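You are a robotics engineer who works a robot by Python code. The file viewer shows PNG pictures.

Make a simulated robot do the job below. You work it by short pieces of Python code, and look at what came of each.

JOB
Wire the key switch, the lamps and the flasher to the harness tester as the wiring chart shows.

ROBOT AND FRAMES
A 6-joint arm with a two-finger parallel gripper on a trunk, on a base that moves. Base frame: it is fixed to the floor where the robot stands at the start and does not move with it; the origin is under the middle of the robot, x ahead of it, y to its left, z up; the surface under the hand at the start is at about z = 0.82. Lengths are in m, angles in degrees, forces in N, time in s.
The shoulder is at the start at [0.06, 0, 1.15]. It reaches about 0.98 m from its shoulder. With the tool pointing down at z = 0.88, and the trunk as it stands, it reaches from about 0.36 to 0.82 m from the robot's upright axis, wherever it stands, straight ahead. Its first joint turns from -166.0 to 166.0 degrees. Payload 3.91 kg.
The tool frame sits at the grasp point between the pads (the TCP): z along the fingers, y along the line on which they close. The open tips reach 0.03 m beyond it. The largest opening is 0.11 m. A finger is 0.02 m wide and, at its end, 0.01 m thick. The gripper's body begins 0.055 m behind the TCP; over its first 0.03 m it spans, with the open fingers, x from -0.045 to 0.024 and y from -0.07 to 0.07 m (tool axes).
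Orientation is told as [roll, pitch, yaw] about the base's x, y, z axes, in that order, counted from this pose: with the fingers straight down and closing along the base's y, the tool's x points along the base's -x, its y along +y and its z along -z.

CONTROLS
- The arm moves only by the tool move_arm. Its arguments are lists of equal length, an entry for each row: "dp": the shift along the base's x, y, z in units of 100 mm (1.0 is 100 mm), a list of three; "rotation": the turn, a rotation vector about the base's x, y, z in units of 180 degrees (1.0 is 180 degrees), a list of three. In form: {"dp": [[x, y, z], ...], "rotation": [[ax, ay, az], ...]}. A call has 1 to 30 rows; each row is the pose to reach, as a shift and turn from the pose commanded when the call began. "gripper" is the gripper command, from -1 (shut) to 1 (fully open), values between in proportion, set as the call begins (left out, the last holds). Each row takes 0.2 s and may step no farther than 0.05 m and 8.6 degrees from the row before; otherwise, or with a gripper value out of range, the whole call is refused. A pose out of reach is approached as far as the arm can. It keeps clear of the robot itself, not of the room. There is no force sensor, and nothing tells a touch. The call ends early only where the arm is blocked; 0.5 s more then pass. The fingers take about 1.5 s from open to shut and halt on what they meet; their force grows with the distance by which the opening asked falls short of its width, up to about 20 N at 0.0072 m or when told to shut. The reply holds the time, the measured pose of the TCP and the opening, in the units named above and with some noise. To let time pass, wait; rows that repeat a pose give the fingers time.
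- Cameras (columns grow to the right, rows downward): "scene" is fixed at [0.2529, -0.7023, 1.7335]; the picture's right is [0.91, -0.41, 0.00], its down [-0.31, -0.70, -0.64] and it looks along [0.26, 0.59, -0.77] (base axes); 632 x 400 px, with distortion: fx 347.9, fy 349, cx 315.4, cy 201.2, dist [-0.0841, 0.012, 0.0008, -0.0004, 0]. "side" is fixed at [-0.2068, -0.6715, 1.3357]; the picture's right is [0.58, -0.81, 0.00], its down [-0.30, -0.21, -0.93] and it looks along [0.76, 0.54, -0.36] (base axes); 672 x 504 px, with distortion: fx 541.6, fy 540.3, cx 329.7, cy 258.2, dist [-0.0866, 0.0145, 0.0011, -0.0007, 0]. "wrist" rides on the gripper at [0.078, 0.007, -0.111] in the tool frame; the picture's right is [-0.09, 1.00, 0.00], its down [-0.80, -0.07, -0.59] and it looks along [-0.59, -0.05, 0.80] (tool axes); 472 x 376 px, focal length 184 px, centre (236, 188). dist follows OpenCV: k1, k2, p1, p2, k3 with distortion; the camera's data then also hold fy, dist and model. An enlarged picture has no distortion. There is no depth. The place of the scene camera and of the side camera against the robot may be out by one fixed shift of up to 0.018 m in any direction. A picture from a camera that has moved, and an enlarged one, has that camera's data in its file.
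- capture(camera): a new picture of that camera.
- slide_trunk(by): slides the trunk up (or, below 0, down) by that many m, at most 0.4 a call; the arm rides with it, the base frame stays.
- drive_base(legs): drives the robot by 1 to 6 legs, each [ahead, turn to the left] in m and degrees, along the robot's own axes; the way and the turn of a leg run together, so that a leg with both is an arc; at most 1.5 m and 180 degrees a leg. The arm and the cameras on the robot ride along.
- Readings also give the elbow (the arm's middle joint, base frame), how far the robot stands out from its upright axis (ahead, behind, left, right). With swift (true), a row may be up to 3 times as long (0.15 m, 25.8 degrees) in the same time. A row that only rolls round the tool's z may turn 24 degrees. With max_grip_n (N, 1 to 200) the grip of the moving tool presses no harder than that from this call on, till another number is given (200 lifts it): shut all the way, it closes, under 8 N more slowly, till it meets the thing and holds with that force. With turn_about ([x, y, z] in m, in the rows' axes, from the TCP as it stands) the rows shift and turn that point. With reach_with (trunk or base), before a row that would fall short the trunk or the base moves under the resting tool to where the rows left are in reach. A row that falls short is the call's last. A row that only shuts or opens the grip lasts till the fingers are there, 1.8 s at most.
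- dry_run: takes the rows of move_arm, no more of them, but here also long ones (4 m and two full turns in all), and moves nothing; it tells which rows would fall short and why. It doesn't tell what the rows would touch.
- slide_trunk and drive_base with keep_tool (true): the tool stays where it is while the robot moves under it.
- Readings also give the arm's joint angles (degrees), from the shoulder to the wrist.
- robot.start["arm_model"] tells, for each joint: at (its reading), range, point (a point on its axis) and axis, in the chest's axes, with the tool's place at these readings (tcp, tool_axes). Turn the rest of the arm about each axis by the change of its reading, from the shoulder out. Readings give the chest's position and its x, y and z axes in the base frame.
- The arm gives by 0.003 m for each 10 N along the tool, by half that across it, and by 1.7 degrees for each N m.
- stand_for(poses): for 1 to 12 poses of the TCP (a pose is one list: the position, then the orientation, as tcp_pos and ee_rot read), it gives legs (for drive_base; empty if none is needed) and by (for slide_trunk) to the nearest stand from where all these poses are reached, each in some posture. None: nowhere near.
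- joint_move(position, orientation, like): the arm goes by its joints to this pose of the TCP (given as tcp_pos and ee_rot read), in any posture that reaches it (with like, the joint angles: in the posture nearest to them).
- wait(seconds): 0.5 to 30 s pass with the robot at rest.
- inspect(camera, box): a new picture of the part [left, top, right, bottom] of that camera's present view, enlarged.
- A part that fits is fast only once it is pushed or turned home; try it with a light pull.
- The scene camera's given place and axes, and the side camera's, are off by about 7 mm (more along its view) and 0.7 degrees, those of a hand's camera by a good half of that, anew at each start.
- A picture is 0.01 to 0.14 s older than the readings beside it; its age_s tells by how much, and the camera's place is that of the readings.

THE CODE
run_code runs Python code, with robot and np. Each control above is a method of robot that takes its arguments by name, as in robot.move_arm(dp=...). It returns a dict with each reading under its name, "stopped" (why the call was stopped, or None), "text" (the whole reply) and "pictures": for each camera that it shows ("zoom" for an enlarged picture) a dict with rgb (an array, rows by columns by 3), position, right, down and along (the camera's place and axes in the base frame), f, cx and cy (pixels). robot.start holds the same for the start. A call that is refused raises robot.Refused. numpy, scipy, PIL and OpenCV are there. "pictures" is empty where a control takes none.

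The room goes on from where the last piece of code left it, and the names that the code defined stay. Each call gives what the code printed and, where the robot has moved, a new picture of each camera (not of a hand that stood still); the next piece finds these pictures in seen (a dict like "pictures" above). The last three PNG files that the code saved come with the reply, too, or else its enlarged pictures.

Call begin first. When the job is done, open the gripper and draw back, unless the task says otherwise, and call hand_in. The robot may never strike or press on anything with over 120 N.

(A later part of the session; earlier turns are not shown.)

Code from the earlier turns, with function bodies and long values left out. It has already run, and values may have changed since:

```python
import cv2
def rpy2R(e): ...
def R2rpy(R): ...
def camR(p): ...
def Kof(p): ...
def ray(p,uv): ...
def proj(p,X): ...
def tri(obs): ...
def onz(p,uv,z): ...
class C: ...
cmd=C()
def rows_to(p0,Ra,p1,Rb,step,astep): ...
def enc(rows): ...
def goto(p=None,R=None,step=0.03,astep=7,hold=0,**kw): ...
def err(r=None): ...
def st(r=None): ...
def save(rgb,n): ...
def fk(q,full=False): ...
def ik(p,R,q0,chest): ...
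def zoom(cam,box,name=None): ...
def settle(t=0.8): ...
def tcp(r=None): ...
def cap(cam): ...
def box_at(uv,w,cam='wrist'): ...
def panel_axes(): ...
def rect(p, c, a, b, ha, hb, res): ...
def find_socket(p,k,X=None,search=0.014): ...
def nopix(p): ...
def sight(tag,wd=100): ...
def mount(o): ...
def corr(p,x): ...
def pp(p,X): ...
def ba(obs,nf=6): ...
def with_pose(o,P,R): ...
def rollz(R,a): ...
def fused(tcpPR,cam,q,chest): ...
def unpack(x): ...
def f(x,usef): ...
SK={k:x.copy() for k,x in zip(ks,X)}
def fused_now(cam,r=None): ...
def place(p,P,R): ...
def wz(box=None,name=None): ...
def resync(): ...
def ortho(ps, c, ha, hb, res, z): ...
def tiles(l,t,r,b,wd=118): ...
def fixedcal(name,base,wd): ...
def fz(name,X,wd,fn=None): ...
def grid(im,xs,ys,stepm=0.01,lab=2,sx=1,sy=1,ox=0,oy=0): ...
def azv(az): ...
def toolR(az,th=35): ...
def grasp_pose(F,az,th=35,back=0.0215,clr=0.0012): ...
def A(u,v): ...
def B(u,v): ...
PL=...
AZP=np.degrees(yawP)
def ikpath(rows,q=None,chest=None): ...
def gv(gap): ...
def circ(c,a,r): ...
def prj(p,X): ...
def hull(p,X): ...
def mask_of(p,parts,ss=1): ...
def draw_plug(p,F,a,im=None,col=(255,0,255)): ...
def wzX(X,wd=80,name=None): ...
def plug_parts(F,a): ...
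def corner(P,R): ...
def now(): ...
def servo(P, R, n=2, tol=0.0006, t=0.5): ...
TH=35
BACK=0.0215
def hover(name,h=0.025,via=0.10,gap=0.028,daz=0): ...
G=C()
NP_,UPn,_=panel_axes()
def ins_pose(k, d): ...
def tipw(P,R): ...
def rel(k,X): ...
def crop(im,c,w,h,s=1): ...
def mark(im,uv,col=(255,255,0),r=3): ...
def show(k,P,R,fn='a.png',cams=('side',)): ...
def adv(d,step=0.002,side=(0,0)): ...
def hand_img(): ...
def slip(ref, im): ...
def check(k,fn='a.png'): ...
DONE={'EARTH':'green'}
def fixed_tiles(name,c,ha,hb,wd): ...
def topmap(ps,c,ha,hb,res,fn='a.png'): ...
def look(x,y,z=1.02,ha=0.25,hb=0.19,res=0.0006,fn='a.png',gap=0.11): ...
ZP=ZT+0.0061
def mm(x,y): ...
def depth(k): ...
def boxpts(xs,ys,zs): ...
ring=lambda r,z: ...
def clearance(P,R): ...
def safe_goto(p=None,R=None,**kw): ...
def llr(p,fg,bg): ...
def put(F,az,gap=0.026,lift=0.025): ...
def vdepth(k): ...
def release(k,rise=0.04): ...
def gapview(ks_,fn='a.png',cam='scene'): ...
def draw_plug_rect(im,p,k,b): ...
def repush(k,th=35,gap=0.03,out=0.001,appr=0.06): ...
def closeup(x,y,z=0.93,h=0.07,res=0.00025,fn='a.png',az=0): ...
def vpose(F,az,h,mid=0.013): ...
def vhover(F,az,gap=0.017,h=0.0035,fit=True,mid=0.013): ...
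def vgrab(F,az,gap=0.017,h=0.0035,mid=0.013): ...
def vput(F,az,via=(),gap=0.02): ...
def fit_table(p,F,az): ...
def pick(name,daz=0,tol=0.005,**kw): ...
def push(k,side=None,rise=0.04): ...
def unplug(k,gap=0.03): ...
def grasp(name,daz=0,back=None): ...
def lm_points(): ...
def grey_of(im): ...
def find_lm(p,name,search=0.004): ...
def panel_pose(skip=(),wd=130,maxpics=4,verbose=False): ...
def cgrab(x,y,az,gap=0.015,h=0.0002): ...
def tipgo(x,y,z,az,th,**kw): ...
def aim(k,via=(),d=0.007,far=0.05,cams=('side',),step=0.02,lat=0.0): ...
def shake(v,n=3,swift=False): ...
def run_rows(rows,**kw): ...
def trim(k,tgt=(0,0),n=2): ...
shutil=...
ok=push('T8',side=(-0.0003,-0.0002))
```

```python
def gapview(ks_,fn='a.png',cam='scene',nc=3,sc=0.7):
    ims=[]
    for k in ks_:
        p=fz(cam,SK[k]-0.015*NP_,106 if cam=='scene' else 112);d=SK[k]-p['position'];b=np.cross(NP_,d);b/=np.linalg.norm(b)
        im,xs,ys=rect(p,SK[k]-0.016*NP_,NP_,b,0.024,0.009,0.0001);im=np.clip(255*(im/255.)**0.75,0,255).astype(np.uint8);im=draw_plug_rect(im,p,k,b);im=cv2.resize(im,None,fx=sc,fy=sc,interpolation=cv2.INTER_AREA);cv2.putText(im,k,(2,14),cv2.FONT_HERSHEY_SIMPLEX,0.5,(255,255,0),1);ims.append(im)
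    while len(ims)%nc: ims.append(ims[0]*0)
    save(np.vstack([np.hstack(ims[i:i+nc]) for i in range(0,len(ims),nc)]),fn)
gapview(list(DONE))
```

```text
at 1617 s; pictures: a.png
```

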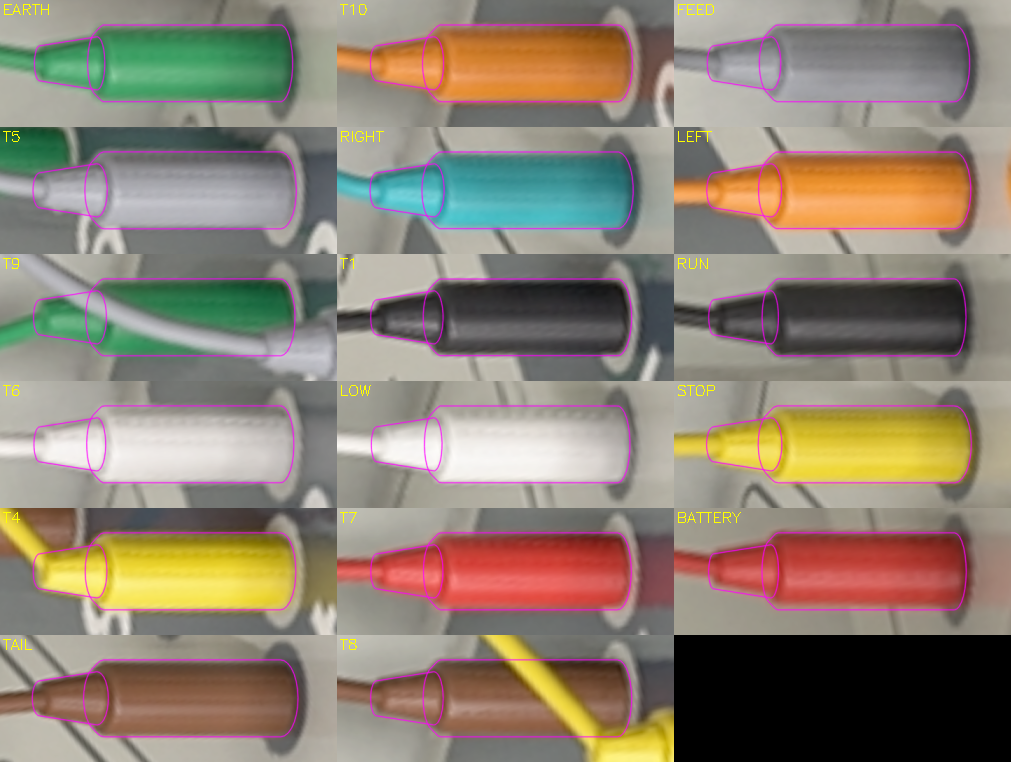

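```python
PL['teal1']=(mm(471,149),95)
safe_goto([0.46,0.13,0.98],toolR(60,25))
pick('teal1')
aim('T2',via=[([0.48,0.04,0.96],toolR(60)),([0.54,-0.02,1.01],toolR(10))],step=0.014)
```

```text
teal1 fit [0.4717 0.1506 0.8261] 94.4 shift [0.7 1.6 0. ] -0.6 score 0.85
at grasp: err [-0.3  0.1  0.1] plug refit [-0.3 -0.8  0. ] -0.1 0.84
gap 0.0095 F in tool [-10.792    0.      37.5829]
pnp 17 res 0.87 d [-0.   0.1 -0.1] [-0.01  0.   -0.04]
tip [-6.  -0.6 -0.2] slip (0, -1, 0.46) gap 0.0095
at 1642 s; pictures: scene, wrist, side, a.png, b.png
```

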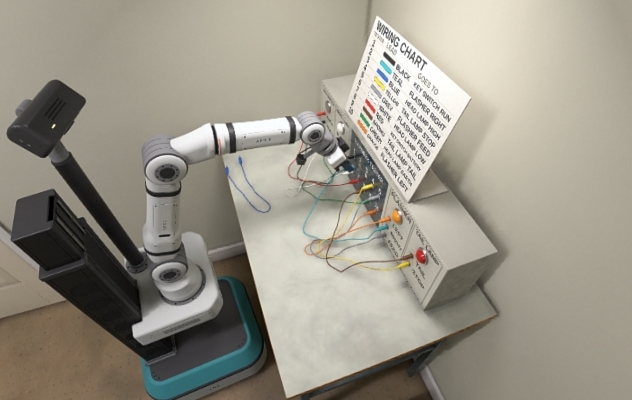

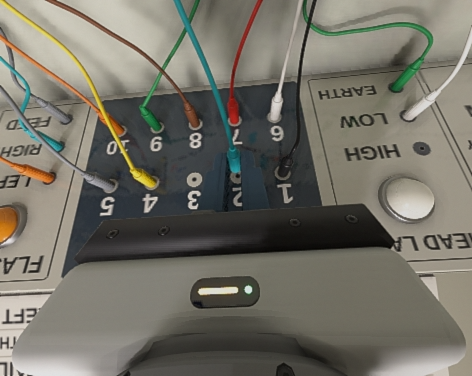

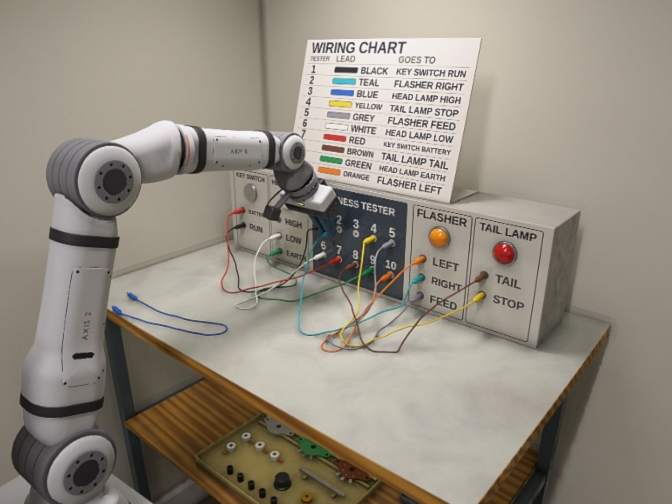

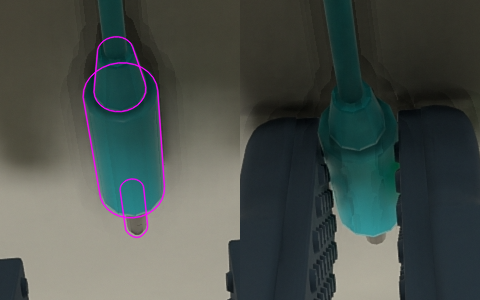

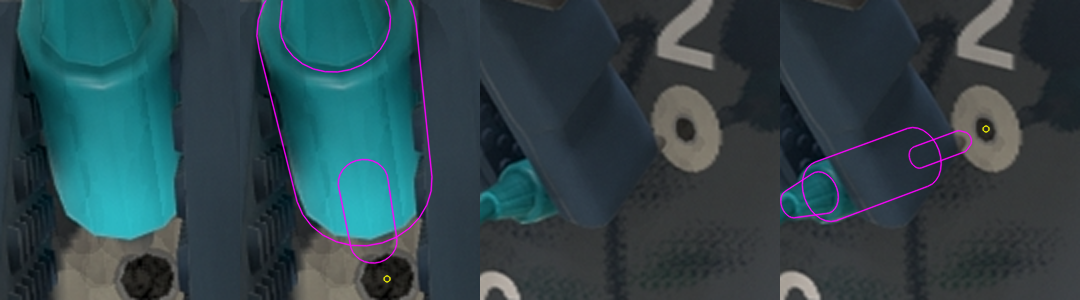

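```python
G.F=G.F-0.0007*G.a;G.off=G.off-[0.7,0,0]
ok=push('T2',side=(0.0005,0.0002))
if ok:
    safe_goto([0.57,0.0,1.03]);safe_goto([0.47,0.22,1.0],toolR(0,5));closeup(0.37,0.28,z=0.96,h=0.06,res=0.0003,fn='b.png')
```

```text
['c-2.5 m-2.6,1.2,0.1 n15 s0,0', 'c3.5 m1.6,1.6,0.0 n15 s0,0', 'c10.5 m8.6,0.2,0.1 n13 s0,0', 'c18.0 m14.7,0.2,0.0 n14 s1,0', 'c19.3 m14.7,0.2,0.0 n13 s1,0', 'c20.6 m14.7,0.2,-0.0 n13 s1,0', 'c13.2 m14.7,0.2,0.1 n12 s1,0', 'c20.6 m14.7,0.2,0.0 n14 s1,0', 'c15.7 m14.7,0.2,0.1 n13 s1,0']
home depth 14.7 held True
at 1666 s; pictures: scene, wrist, side, a.png, b.png
```

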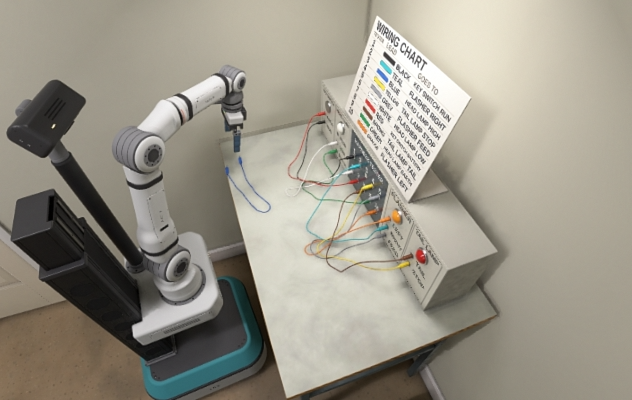

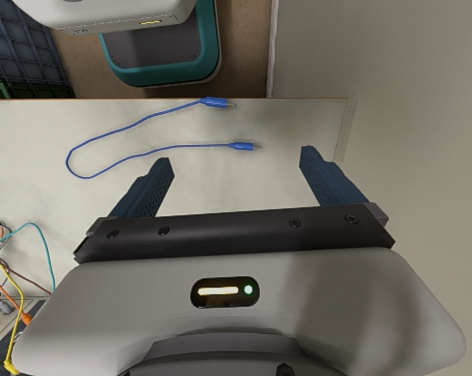

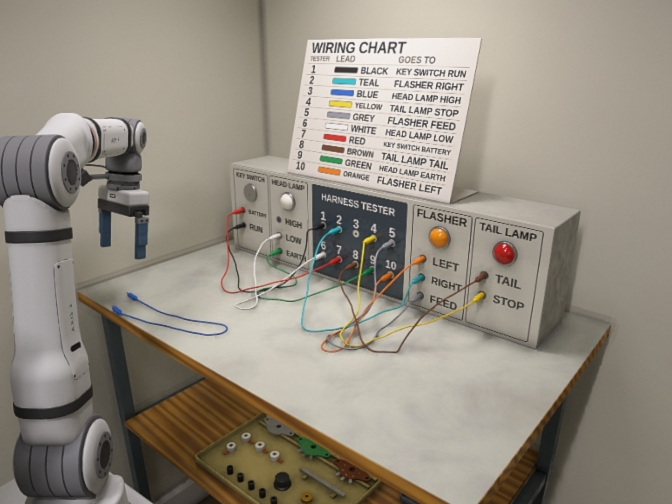

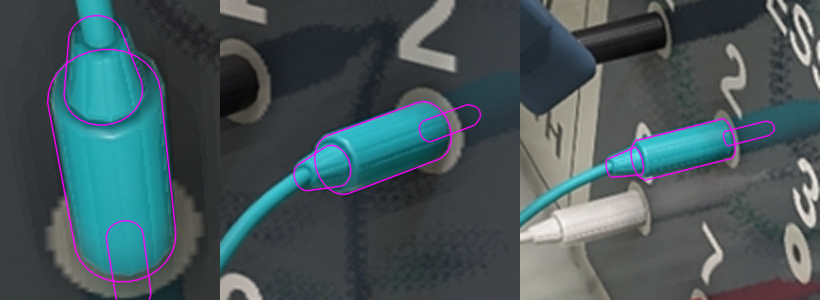

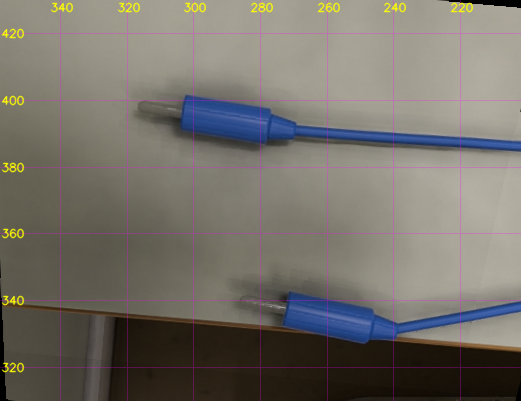

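```python
PL['blue1']=(mm(337.5,272),78);PL['blue2']=(mm(397,303),81)
safe_goto([0.37,0.25,0.96],toolR(50,20),gripper=gv(0.028))
pick('blue1',via=0.07)
aim('HIGH',via=[([0.42,0.19,0.94],toolR(55)),([0.53,0.16,1.0],toolR(10))],step=0.014)
```

```text
blue1 fit [0.3358 0.2709 0.8261] 78.7 shift [-1.7 -1.1  0. ] 0.7 score 0.77
at grasp: err [ 1.  -0.4  0.7] plug refit [0.6 1.  0. ] -0.1 0.82
gap 0.0097 F in tool [-10.5859   0.      37.9895]
pnp 12 res 0.28 d [ 0.8 -0.7 -0.2] [-0.06 -0.04 -0.11]
tip [-6.1  0.6  0.7] slip (-1, -1, 0.32) gap 0.0097
at 1694 s; pictures: scene, wrist, side, a.png, b.png
```

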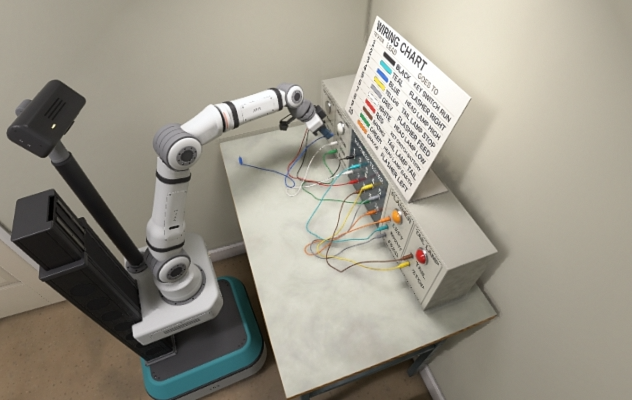

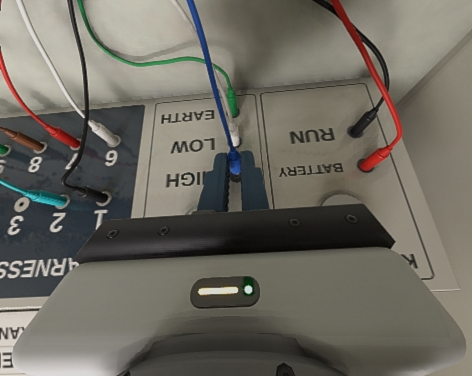

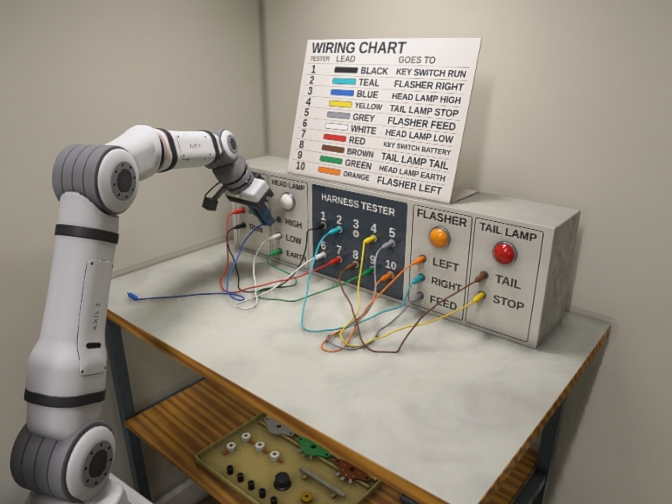

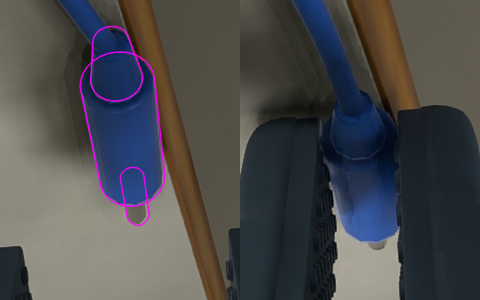

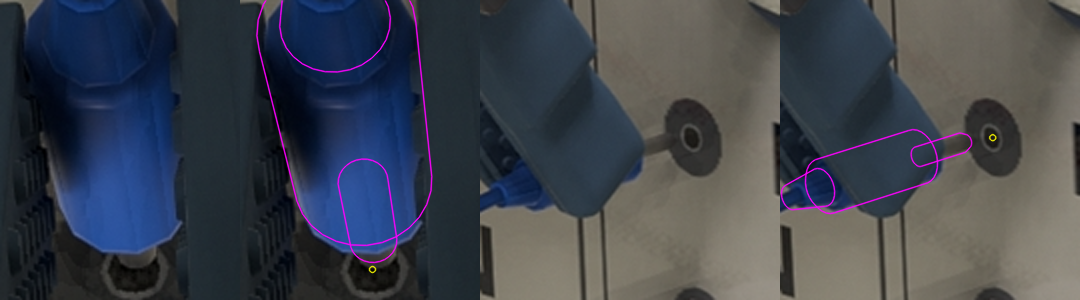

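```python
G.F=G.F+0.0014*G.a;G.off=G.off+[1.4,0,0]
ok=push('HIGH',side=(-0.0005,-0.0005))
if ok:
    shutil.copy('a.png','c.png')
    safe_goto([0.58,0.17,1.03]);safe_goto([0.47,0.25,1.0],toolR(30,10));settle();w=wz();print(prj(w,PL['blue2'][0]))
    p=wzX(PL['blue2'][0],110);F2,az2,s=fit_table(p,*PL['blue2']);print(F2,az2,s);save(draw_plug(p,F2,azv(az2)),'b.png')
```

```text
['c-2.5 m-2.4,-1.1,0.4 n12 s0,0', 'c3.5 m2.5,-0.1,0.7 n12 s0,2', 'c10.5 m7.9,-0.0,0.7 n12 s0,2', 'c18.0 m13.7,0.0,0.6 n12 s0,2', 'c19.3 m13.7,0.0,0.6 n13 s0,2', 'c12.2 m13.7,-0.0,0.7 n11 s0,2', 'c19.3 m13.8,-0.0,0.6 n12 s0,2', 'c14.7 m13.8,-0.0,0.6 n12 s0,2']
home depth 13.7 held True
[296.7179  54.1612]
[0.4006 0.3018 0.8261] 80.69799479672544 0.7336528276858697
at 1716 s; pictures: scene, wrist, side, a.png, c.png, b.png
```

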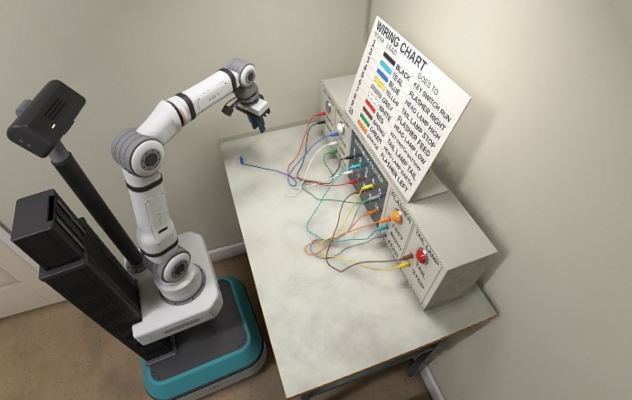

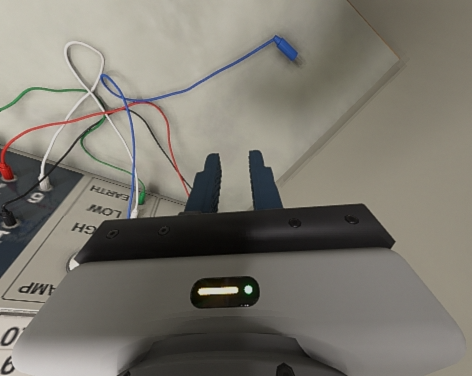

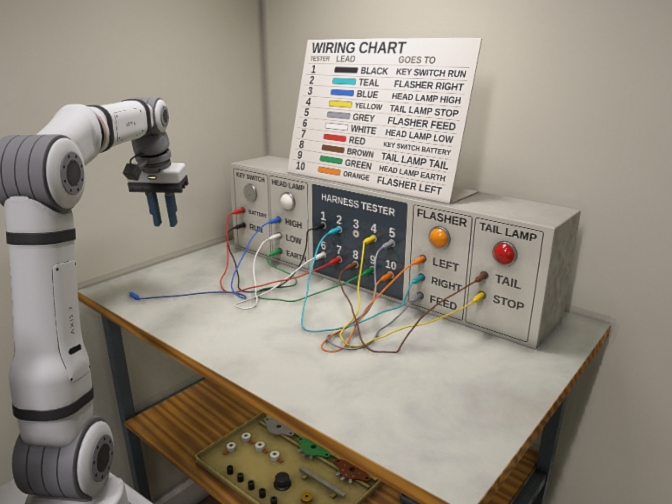

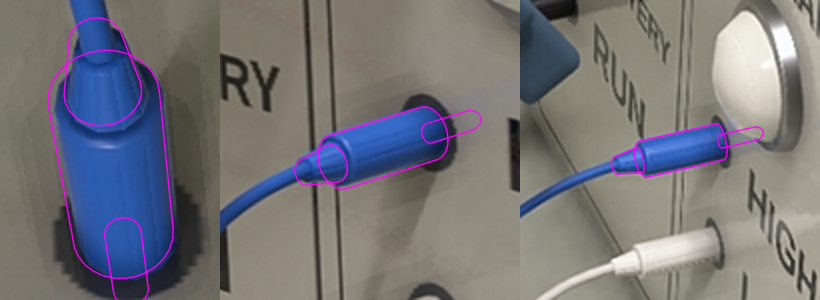

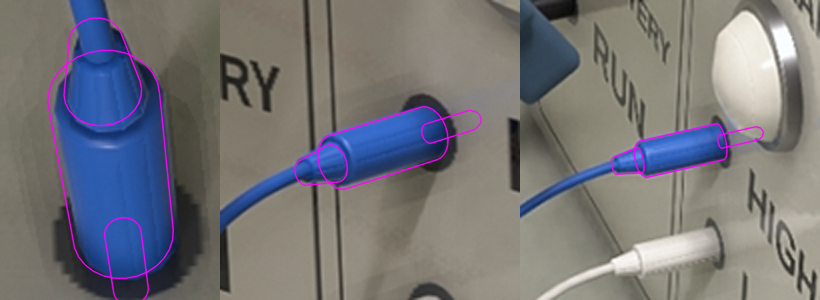

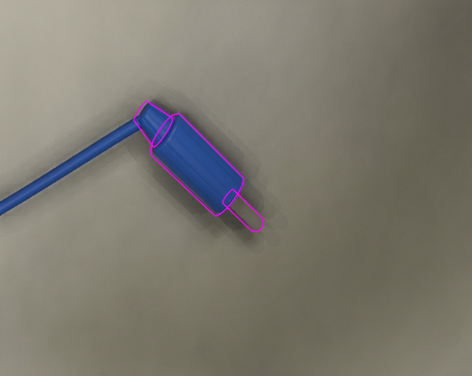

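```python
PL['blue2']=(F2,az2)
pick('blue2')
aim('T3',via=[([0.45,0.18,1.0],toolR(50)),([0.48,0.0,1.06],toolR(0)),([0.56,-0.08,1.04],toolR(-5))],step=0.013)
```

```text
blue2 fit [0.3999 0.3014 0.8261] 81.2 shift [-0.8 -0.4  0. ] 0.5 score 0.77
at grasp: err [-0.9  0.3 -0.5] plug refit [0.2 0.3 0. ] -0.5 0.79
gap 0.0098 F in tool [-11.0032   0.      37.3525]
pnp 17 res 0.49 d [-0.1 -0.1 -0.3] [0.03 0.02 0.03]
tip [-8.2  0.1  0.9] slip (0, -4, 0.35) gap 0.0098
at 1745 s; pictures: scene, wrist, side, a.png, b.png
```

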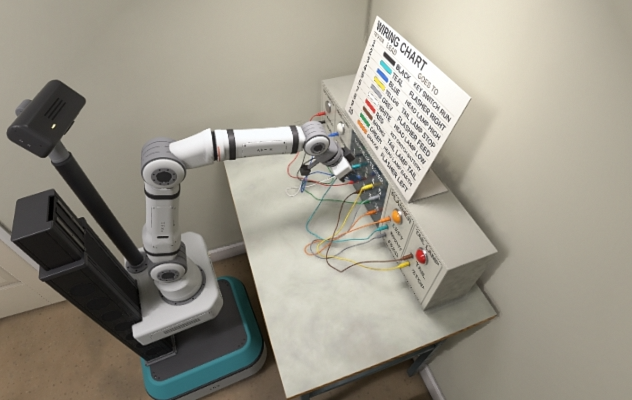

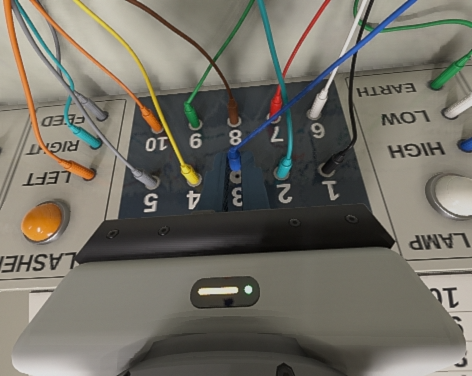

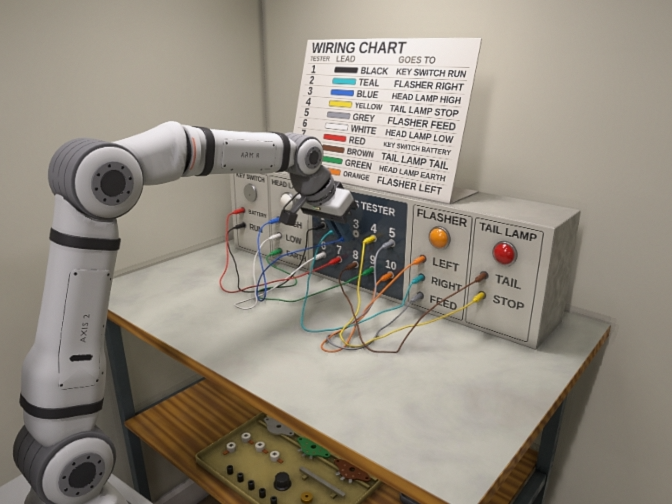

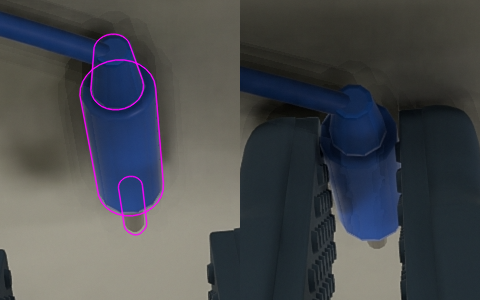

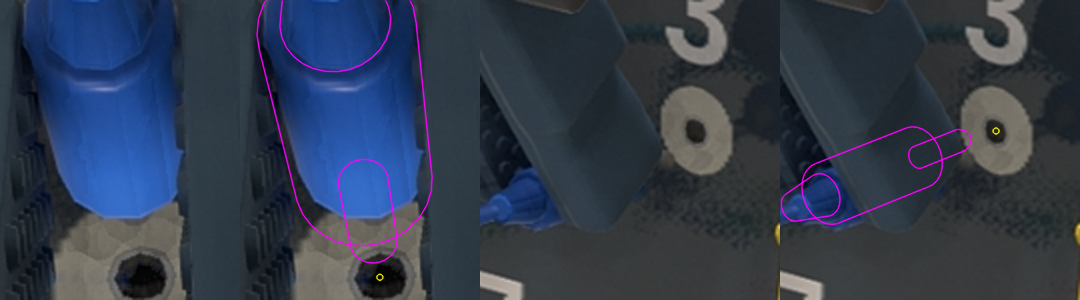

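```python
adv(-0.02,step=0.005);safe_goto([0.58,-0.06,1.02],step=0.012);safe_goto([0.46,-0.03,0.99],toolR(-50),step=0.012);safe_goto([0.43,-0.02,0.90],toolR(-75),step=0.012)
def put(F,az,gap=0.026,lift=0.025,clr=0.0016):
    P,R=grasp_pose(F,az,TH,BACK,clr)
    safe_goto([P[0],P[1],max(cmd.p[2],P[2]+0.02)],R,step=0.015);safe_goto(P+[0,0,0.006],R,step=0.008);servo(P+[0,0,0.003],R,1);goto(cmd.p-[0,0,0.003]);settle(0.5)
    goto(gripper=gv(gap),hold=2);settle(0.5);goto(cmd.p+[0,0,lift],step=0.01);settle(0.5);PL[G.name]=(np.array([F[0],F[1],ZP]),az)
put(mm(430,-55),-80,clr=0.003)
p=wzX(PL['blue2'][0],110);F2,az2,s=fit_table(p,*PL['blue2']);print(F2,az2,s);save(draw_plug(p,F2,azv(az2)),'b.png')
```

```text
[ 0.43   -0.0548  0.8261] -80.05781046459023 0.7249535604507357
at 1761 s; pictures: scene, wrist, side, b.png
```

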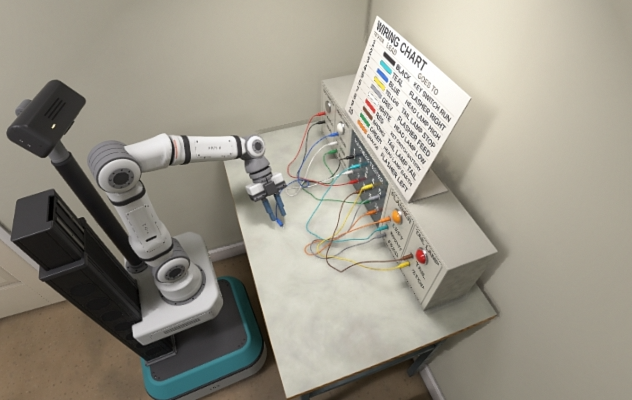

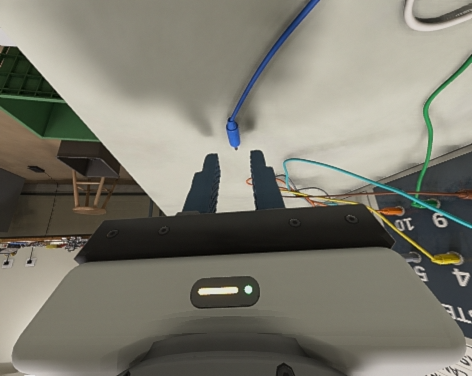

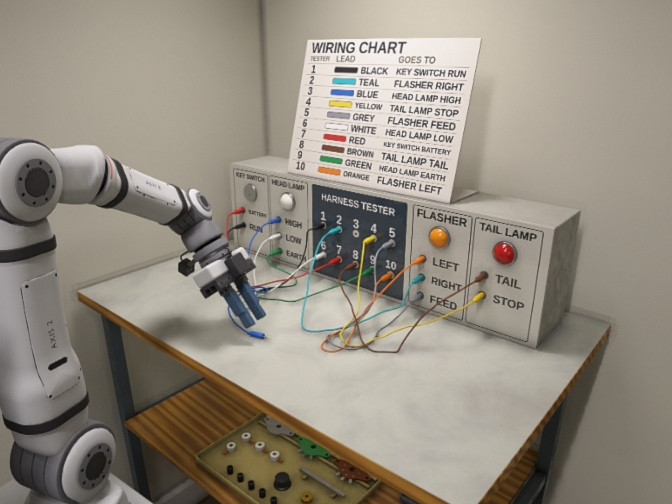

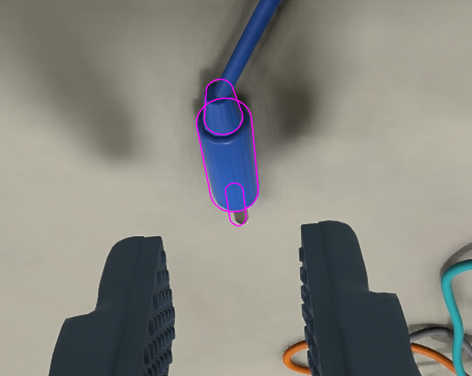

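```python
PL['blue2']=(F2,az2)
pick('blue2',via=0.025)
safe_goto([0.47,-0.03,0.99],toolR(-45),step=0.013);settle();print(slip(G.closed['rgb'],hand_img()))
aim('T3',via=[([0.55,-0.06,1.03],toolR(-10))],step=0.012)
```

```text
blue2 fit [ 0.43   -0.0552  0.8261] -79.8 shift [ 0.1 -0.4  0. ] 0.2 score 0.73
at grasp: err [-0.  -0.4 -0.7] plug refit [0.6 0.7 0. ] -0.4 0.77
gap 0.0101 F in tool [-10.9099   0.      37.0244]
(0, 0, 0.7)
pnp 18 res 0.48 d [-0.4 -0.4  0.1] [-0.03 -0.02 -0.05]
tip [-7.2  0.1 -0.7] slip (0, -2, 0.42) gap 0.01
at 1784 s; pictures: scene, wrist, side, a.png, b.png
```

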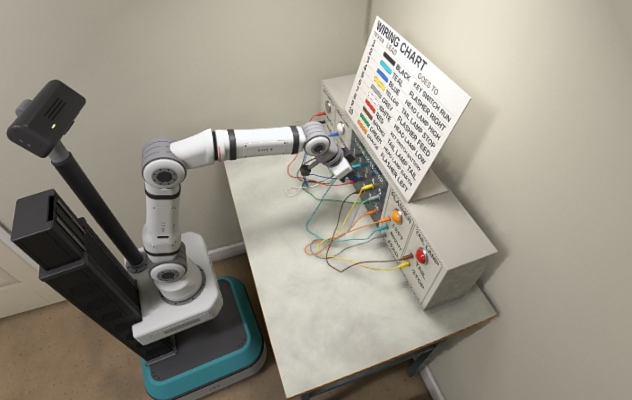

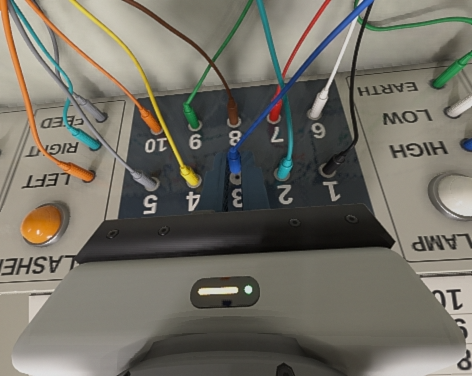

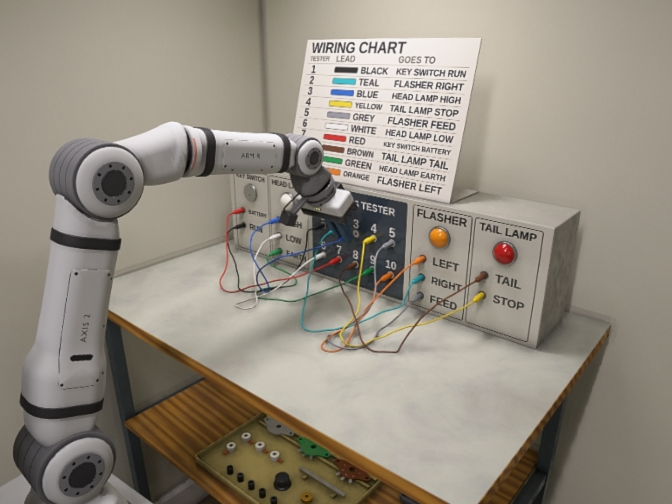

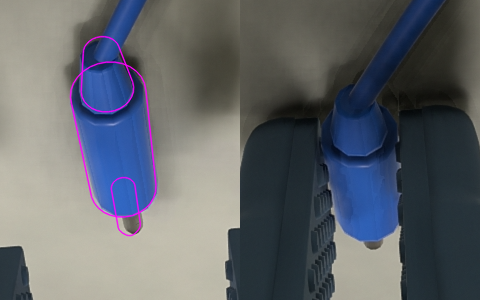

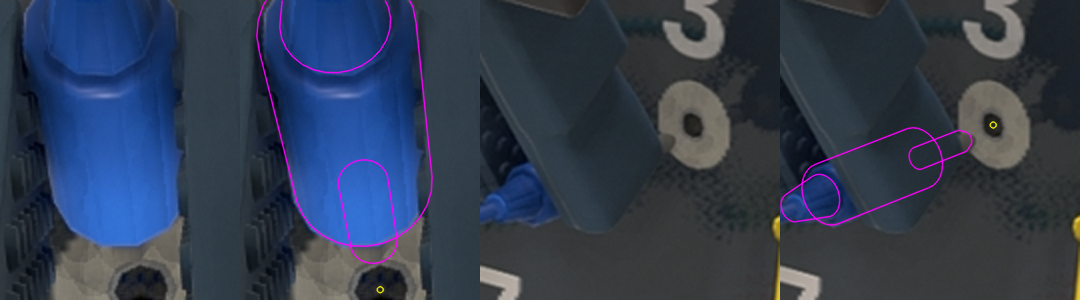

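```python
ok=push('T3',side=(0,0.0005))
if ok:
    safe_goto([0.57,-0.06,1.04]);safe_goto([0.46,-0.06,1.10],toolR(AZP,42),gripper=1);settle(3)
    gapview(['T%d'%i for i in range(1,11)]+['BATTERY','RUN','HIGH','LOW','EARTH','LEFT','RIGHT','FEED','TAIL','STOP'],'a.png')
    fz('side',SK['T8']+[0,-0.03,0.09],400,'b.png')
```

```text
['c-2.5 m-2.7,-0.1,-0.5 n15 s0,0', 'c3.5 m2.1,0.7,0.1 n14 s0,0', 'c10.5 m7.5,0.7,0.1 n13 s0,0', 'c18.0 m13.5,0.3,0.1 n13 s0,0', 'c19.3 m13.5,0.3,0.1 n13 s-1,0', 'c12.0 m13.4,0.3,0.2 n12 s-1,0', 'c19.3 m13.5,0.3,0.1 n13 s-1,0', 'c14.5 m13.5,0.2,0.1 n13 s-1,0']
home depth 13.5 held True
at 1806 s; pictures: scene, wrist, side, a.png, b.png
```

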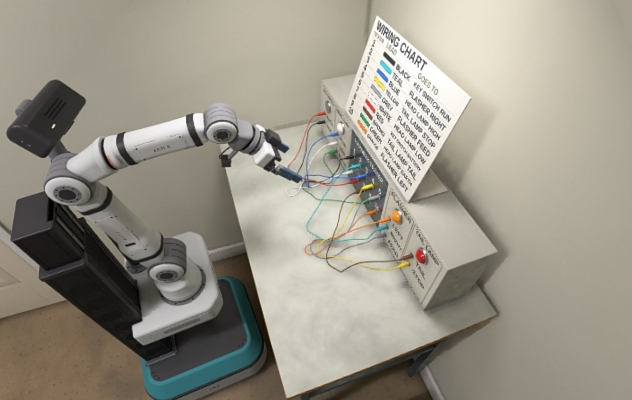

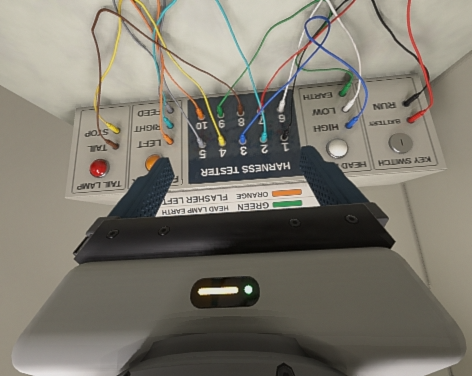

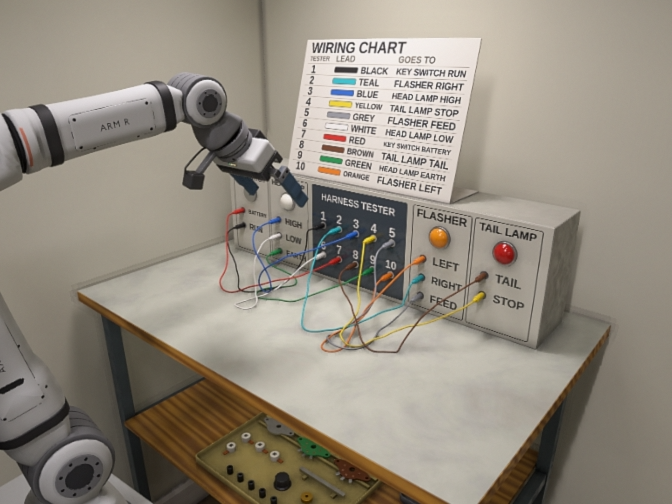

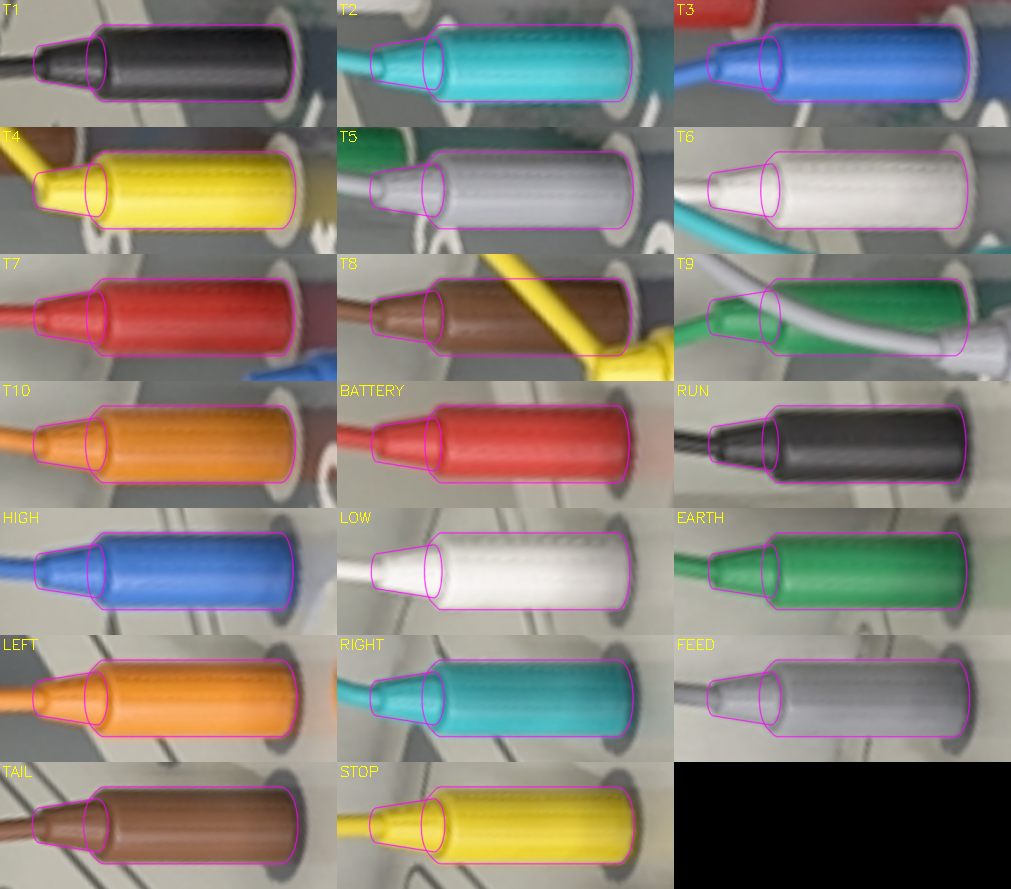

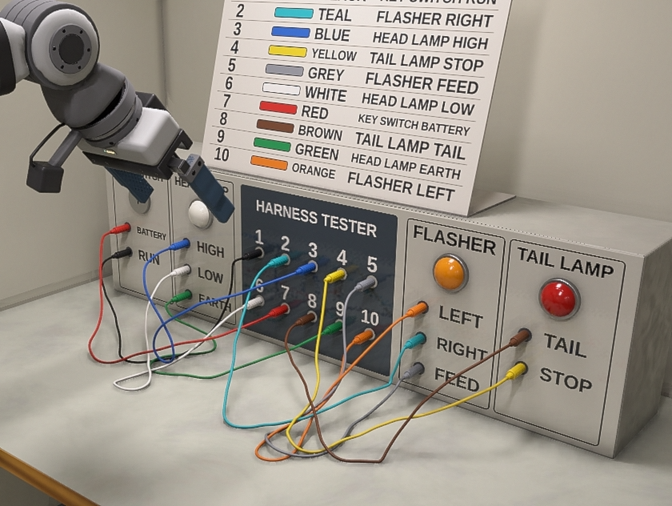

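```python
a=fz('scene',SK['T8']+[0,0.03,0.03],260)['rgb'].astype(float)
settle(10);st()
b=fz('scene',SK['T8']+[0,0.03,0.03],260)['rgb'];save(b,'a.png')
d=abs(cv2.GaussianBlur(a,(0,0),1.5)-cv2.GaussianBlur(b.astype(float),(0,0),1.5)).max(2);print('changed px',(d>25).sum())
zoom('side',[280,30,500,210],'b.png');
```

```text
t 1815.7 tcp [0.4591, -0.0603, 1.1021] [0.4, -42.0, -5.1] gap 0.11 err [-0.9 -0.3  2.1] [ 0.3 -0.   0.1] J [10.6, -19.0, 0.0, 101.8, 4.8, 55.5, -6.8]
changed px 0
at 1816 s; pictures: scene, wrist, side, a.png, b.png
```

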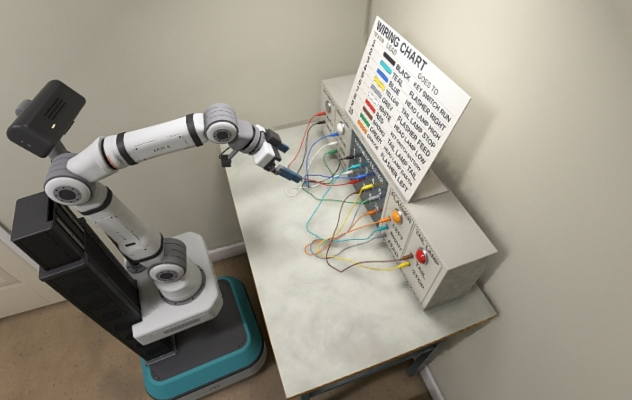

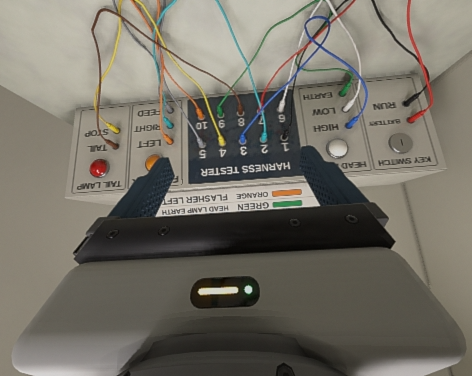

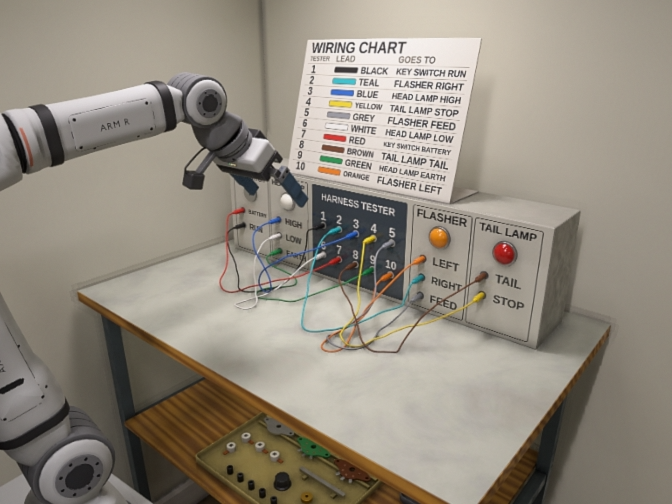

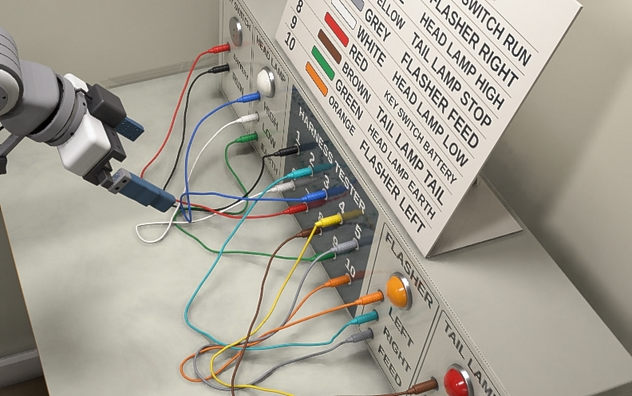

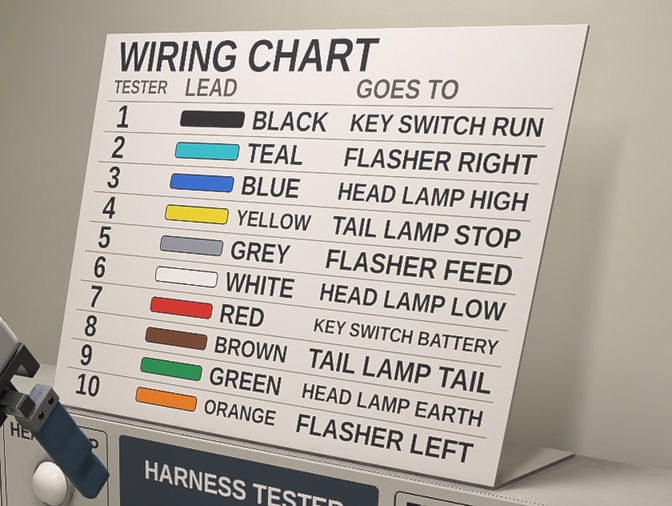

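Request:
hand_in()

```text
Handed in.
```

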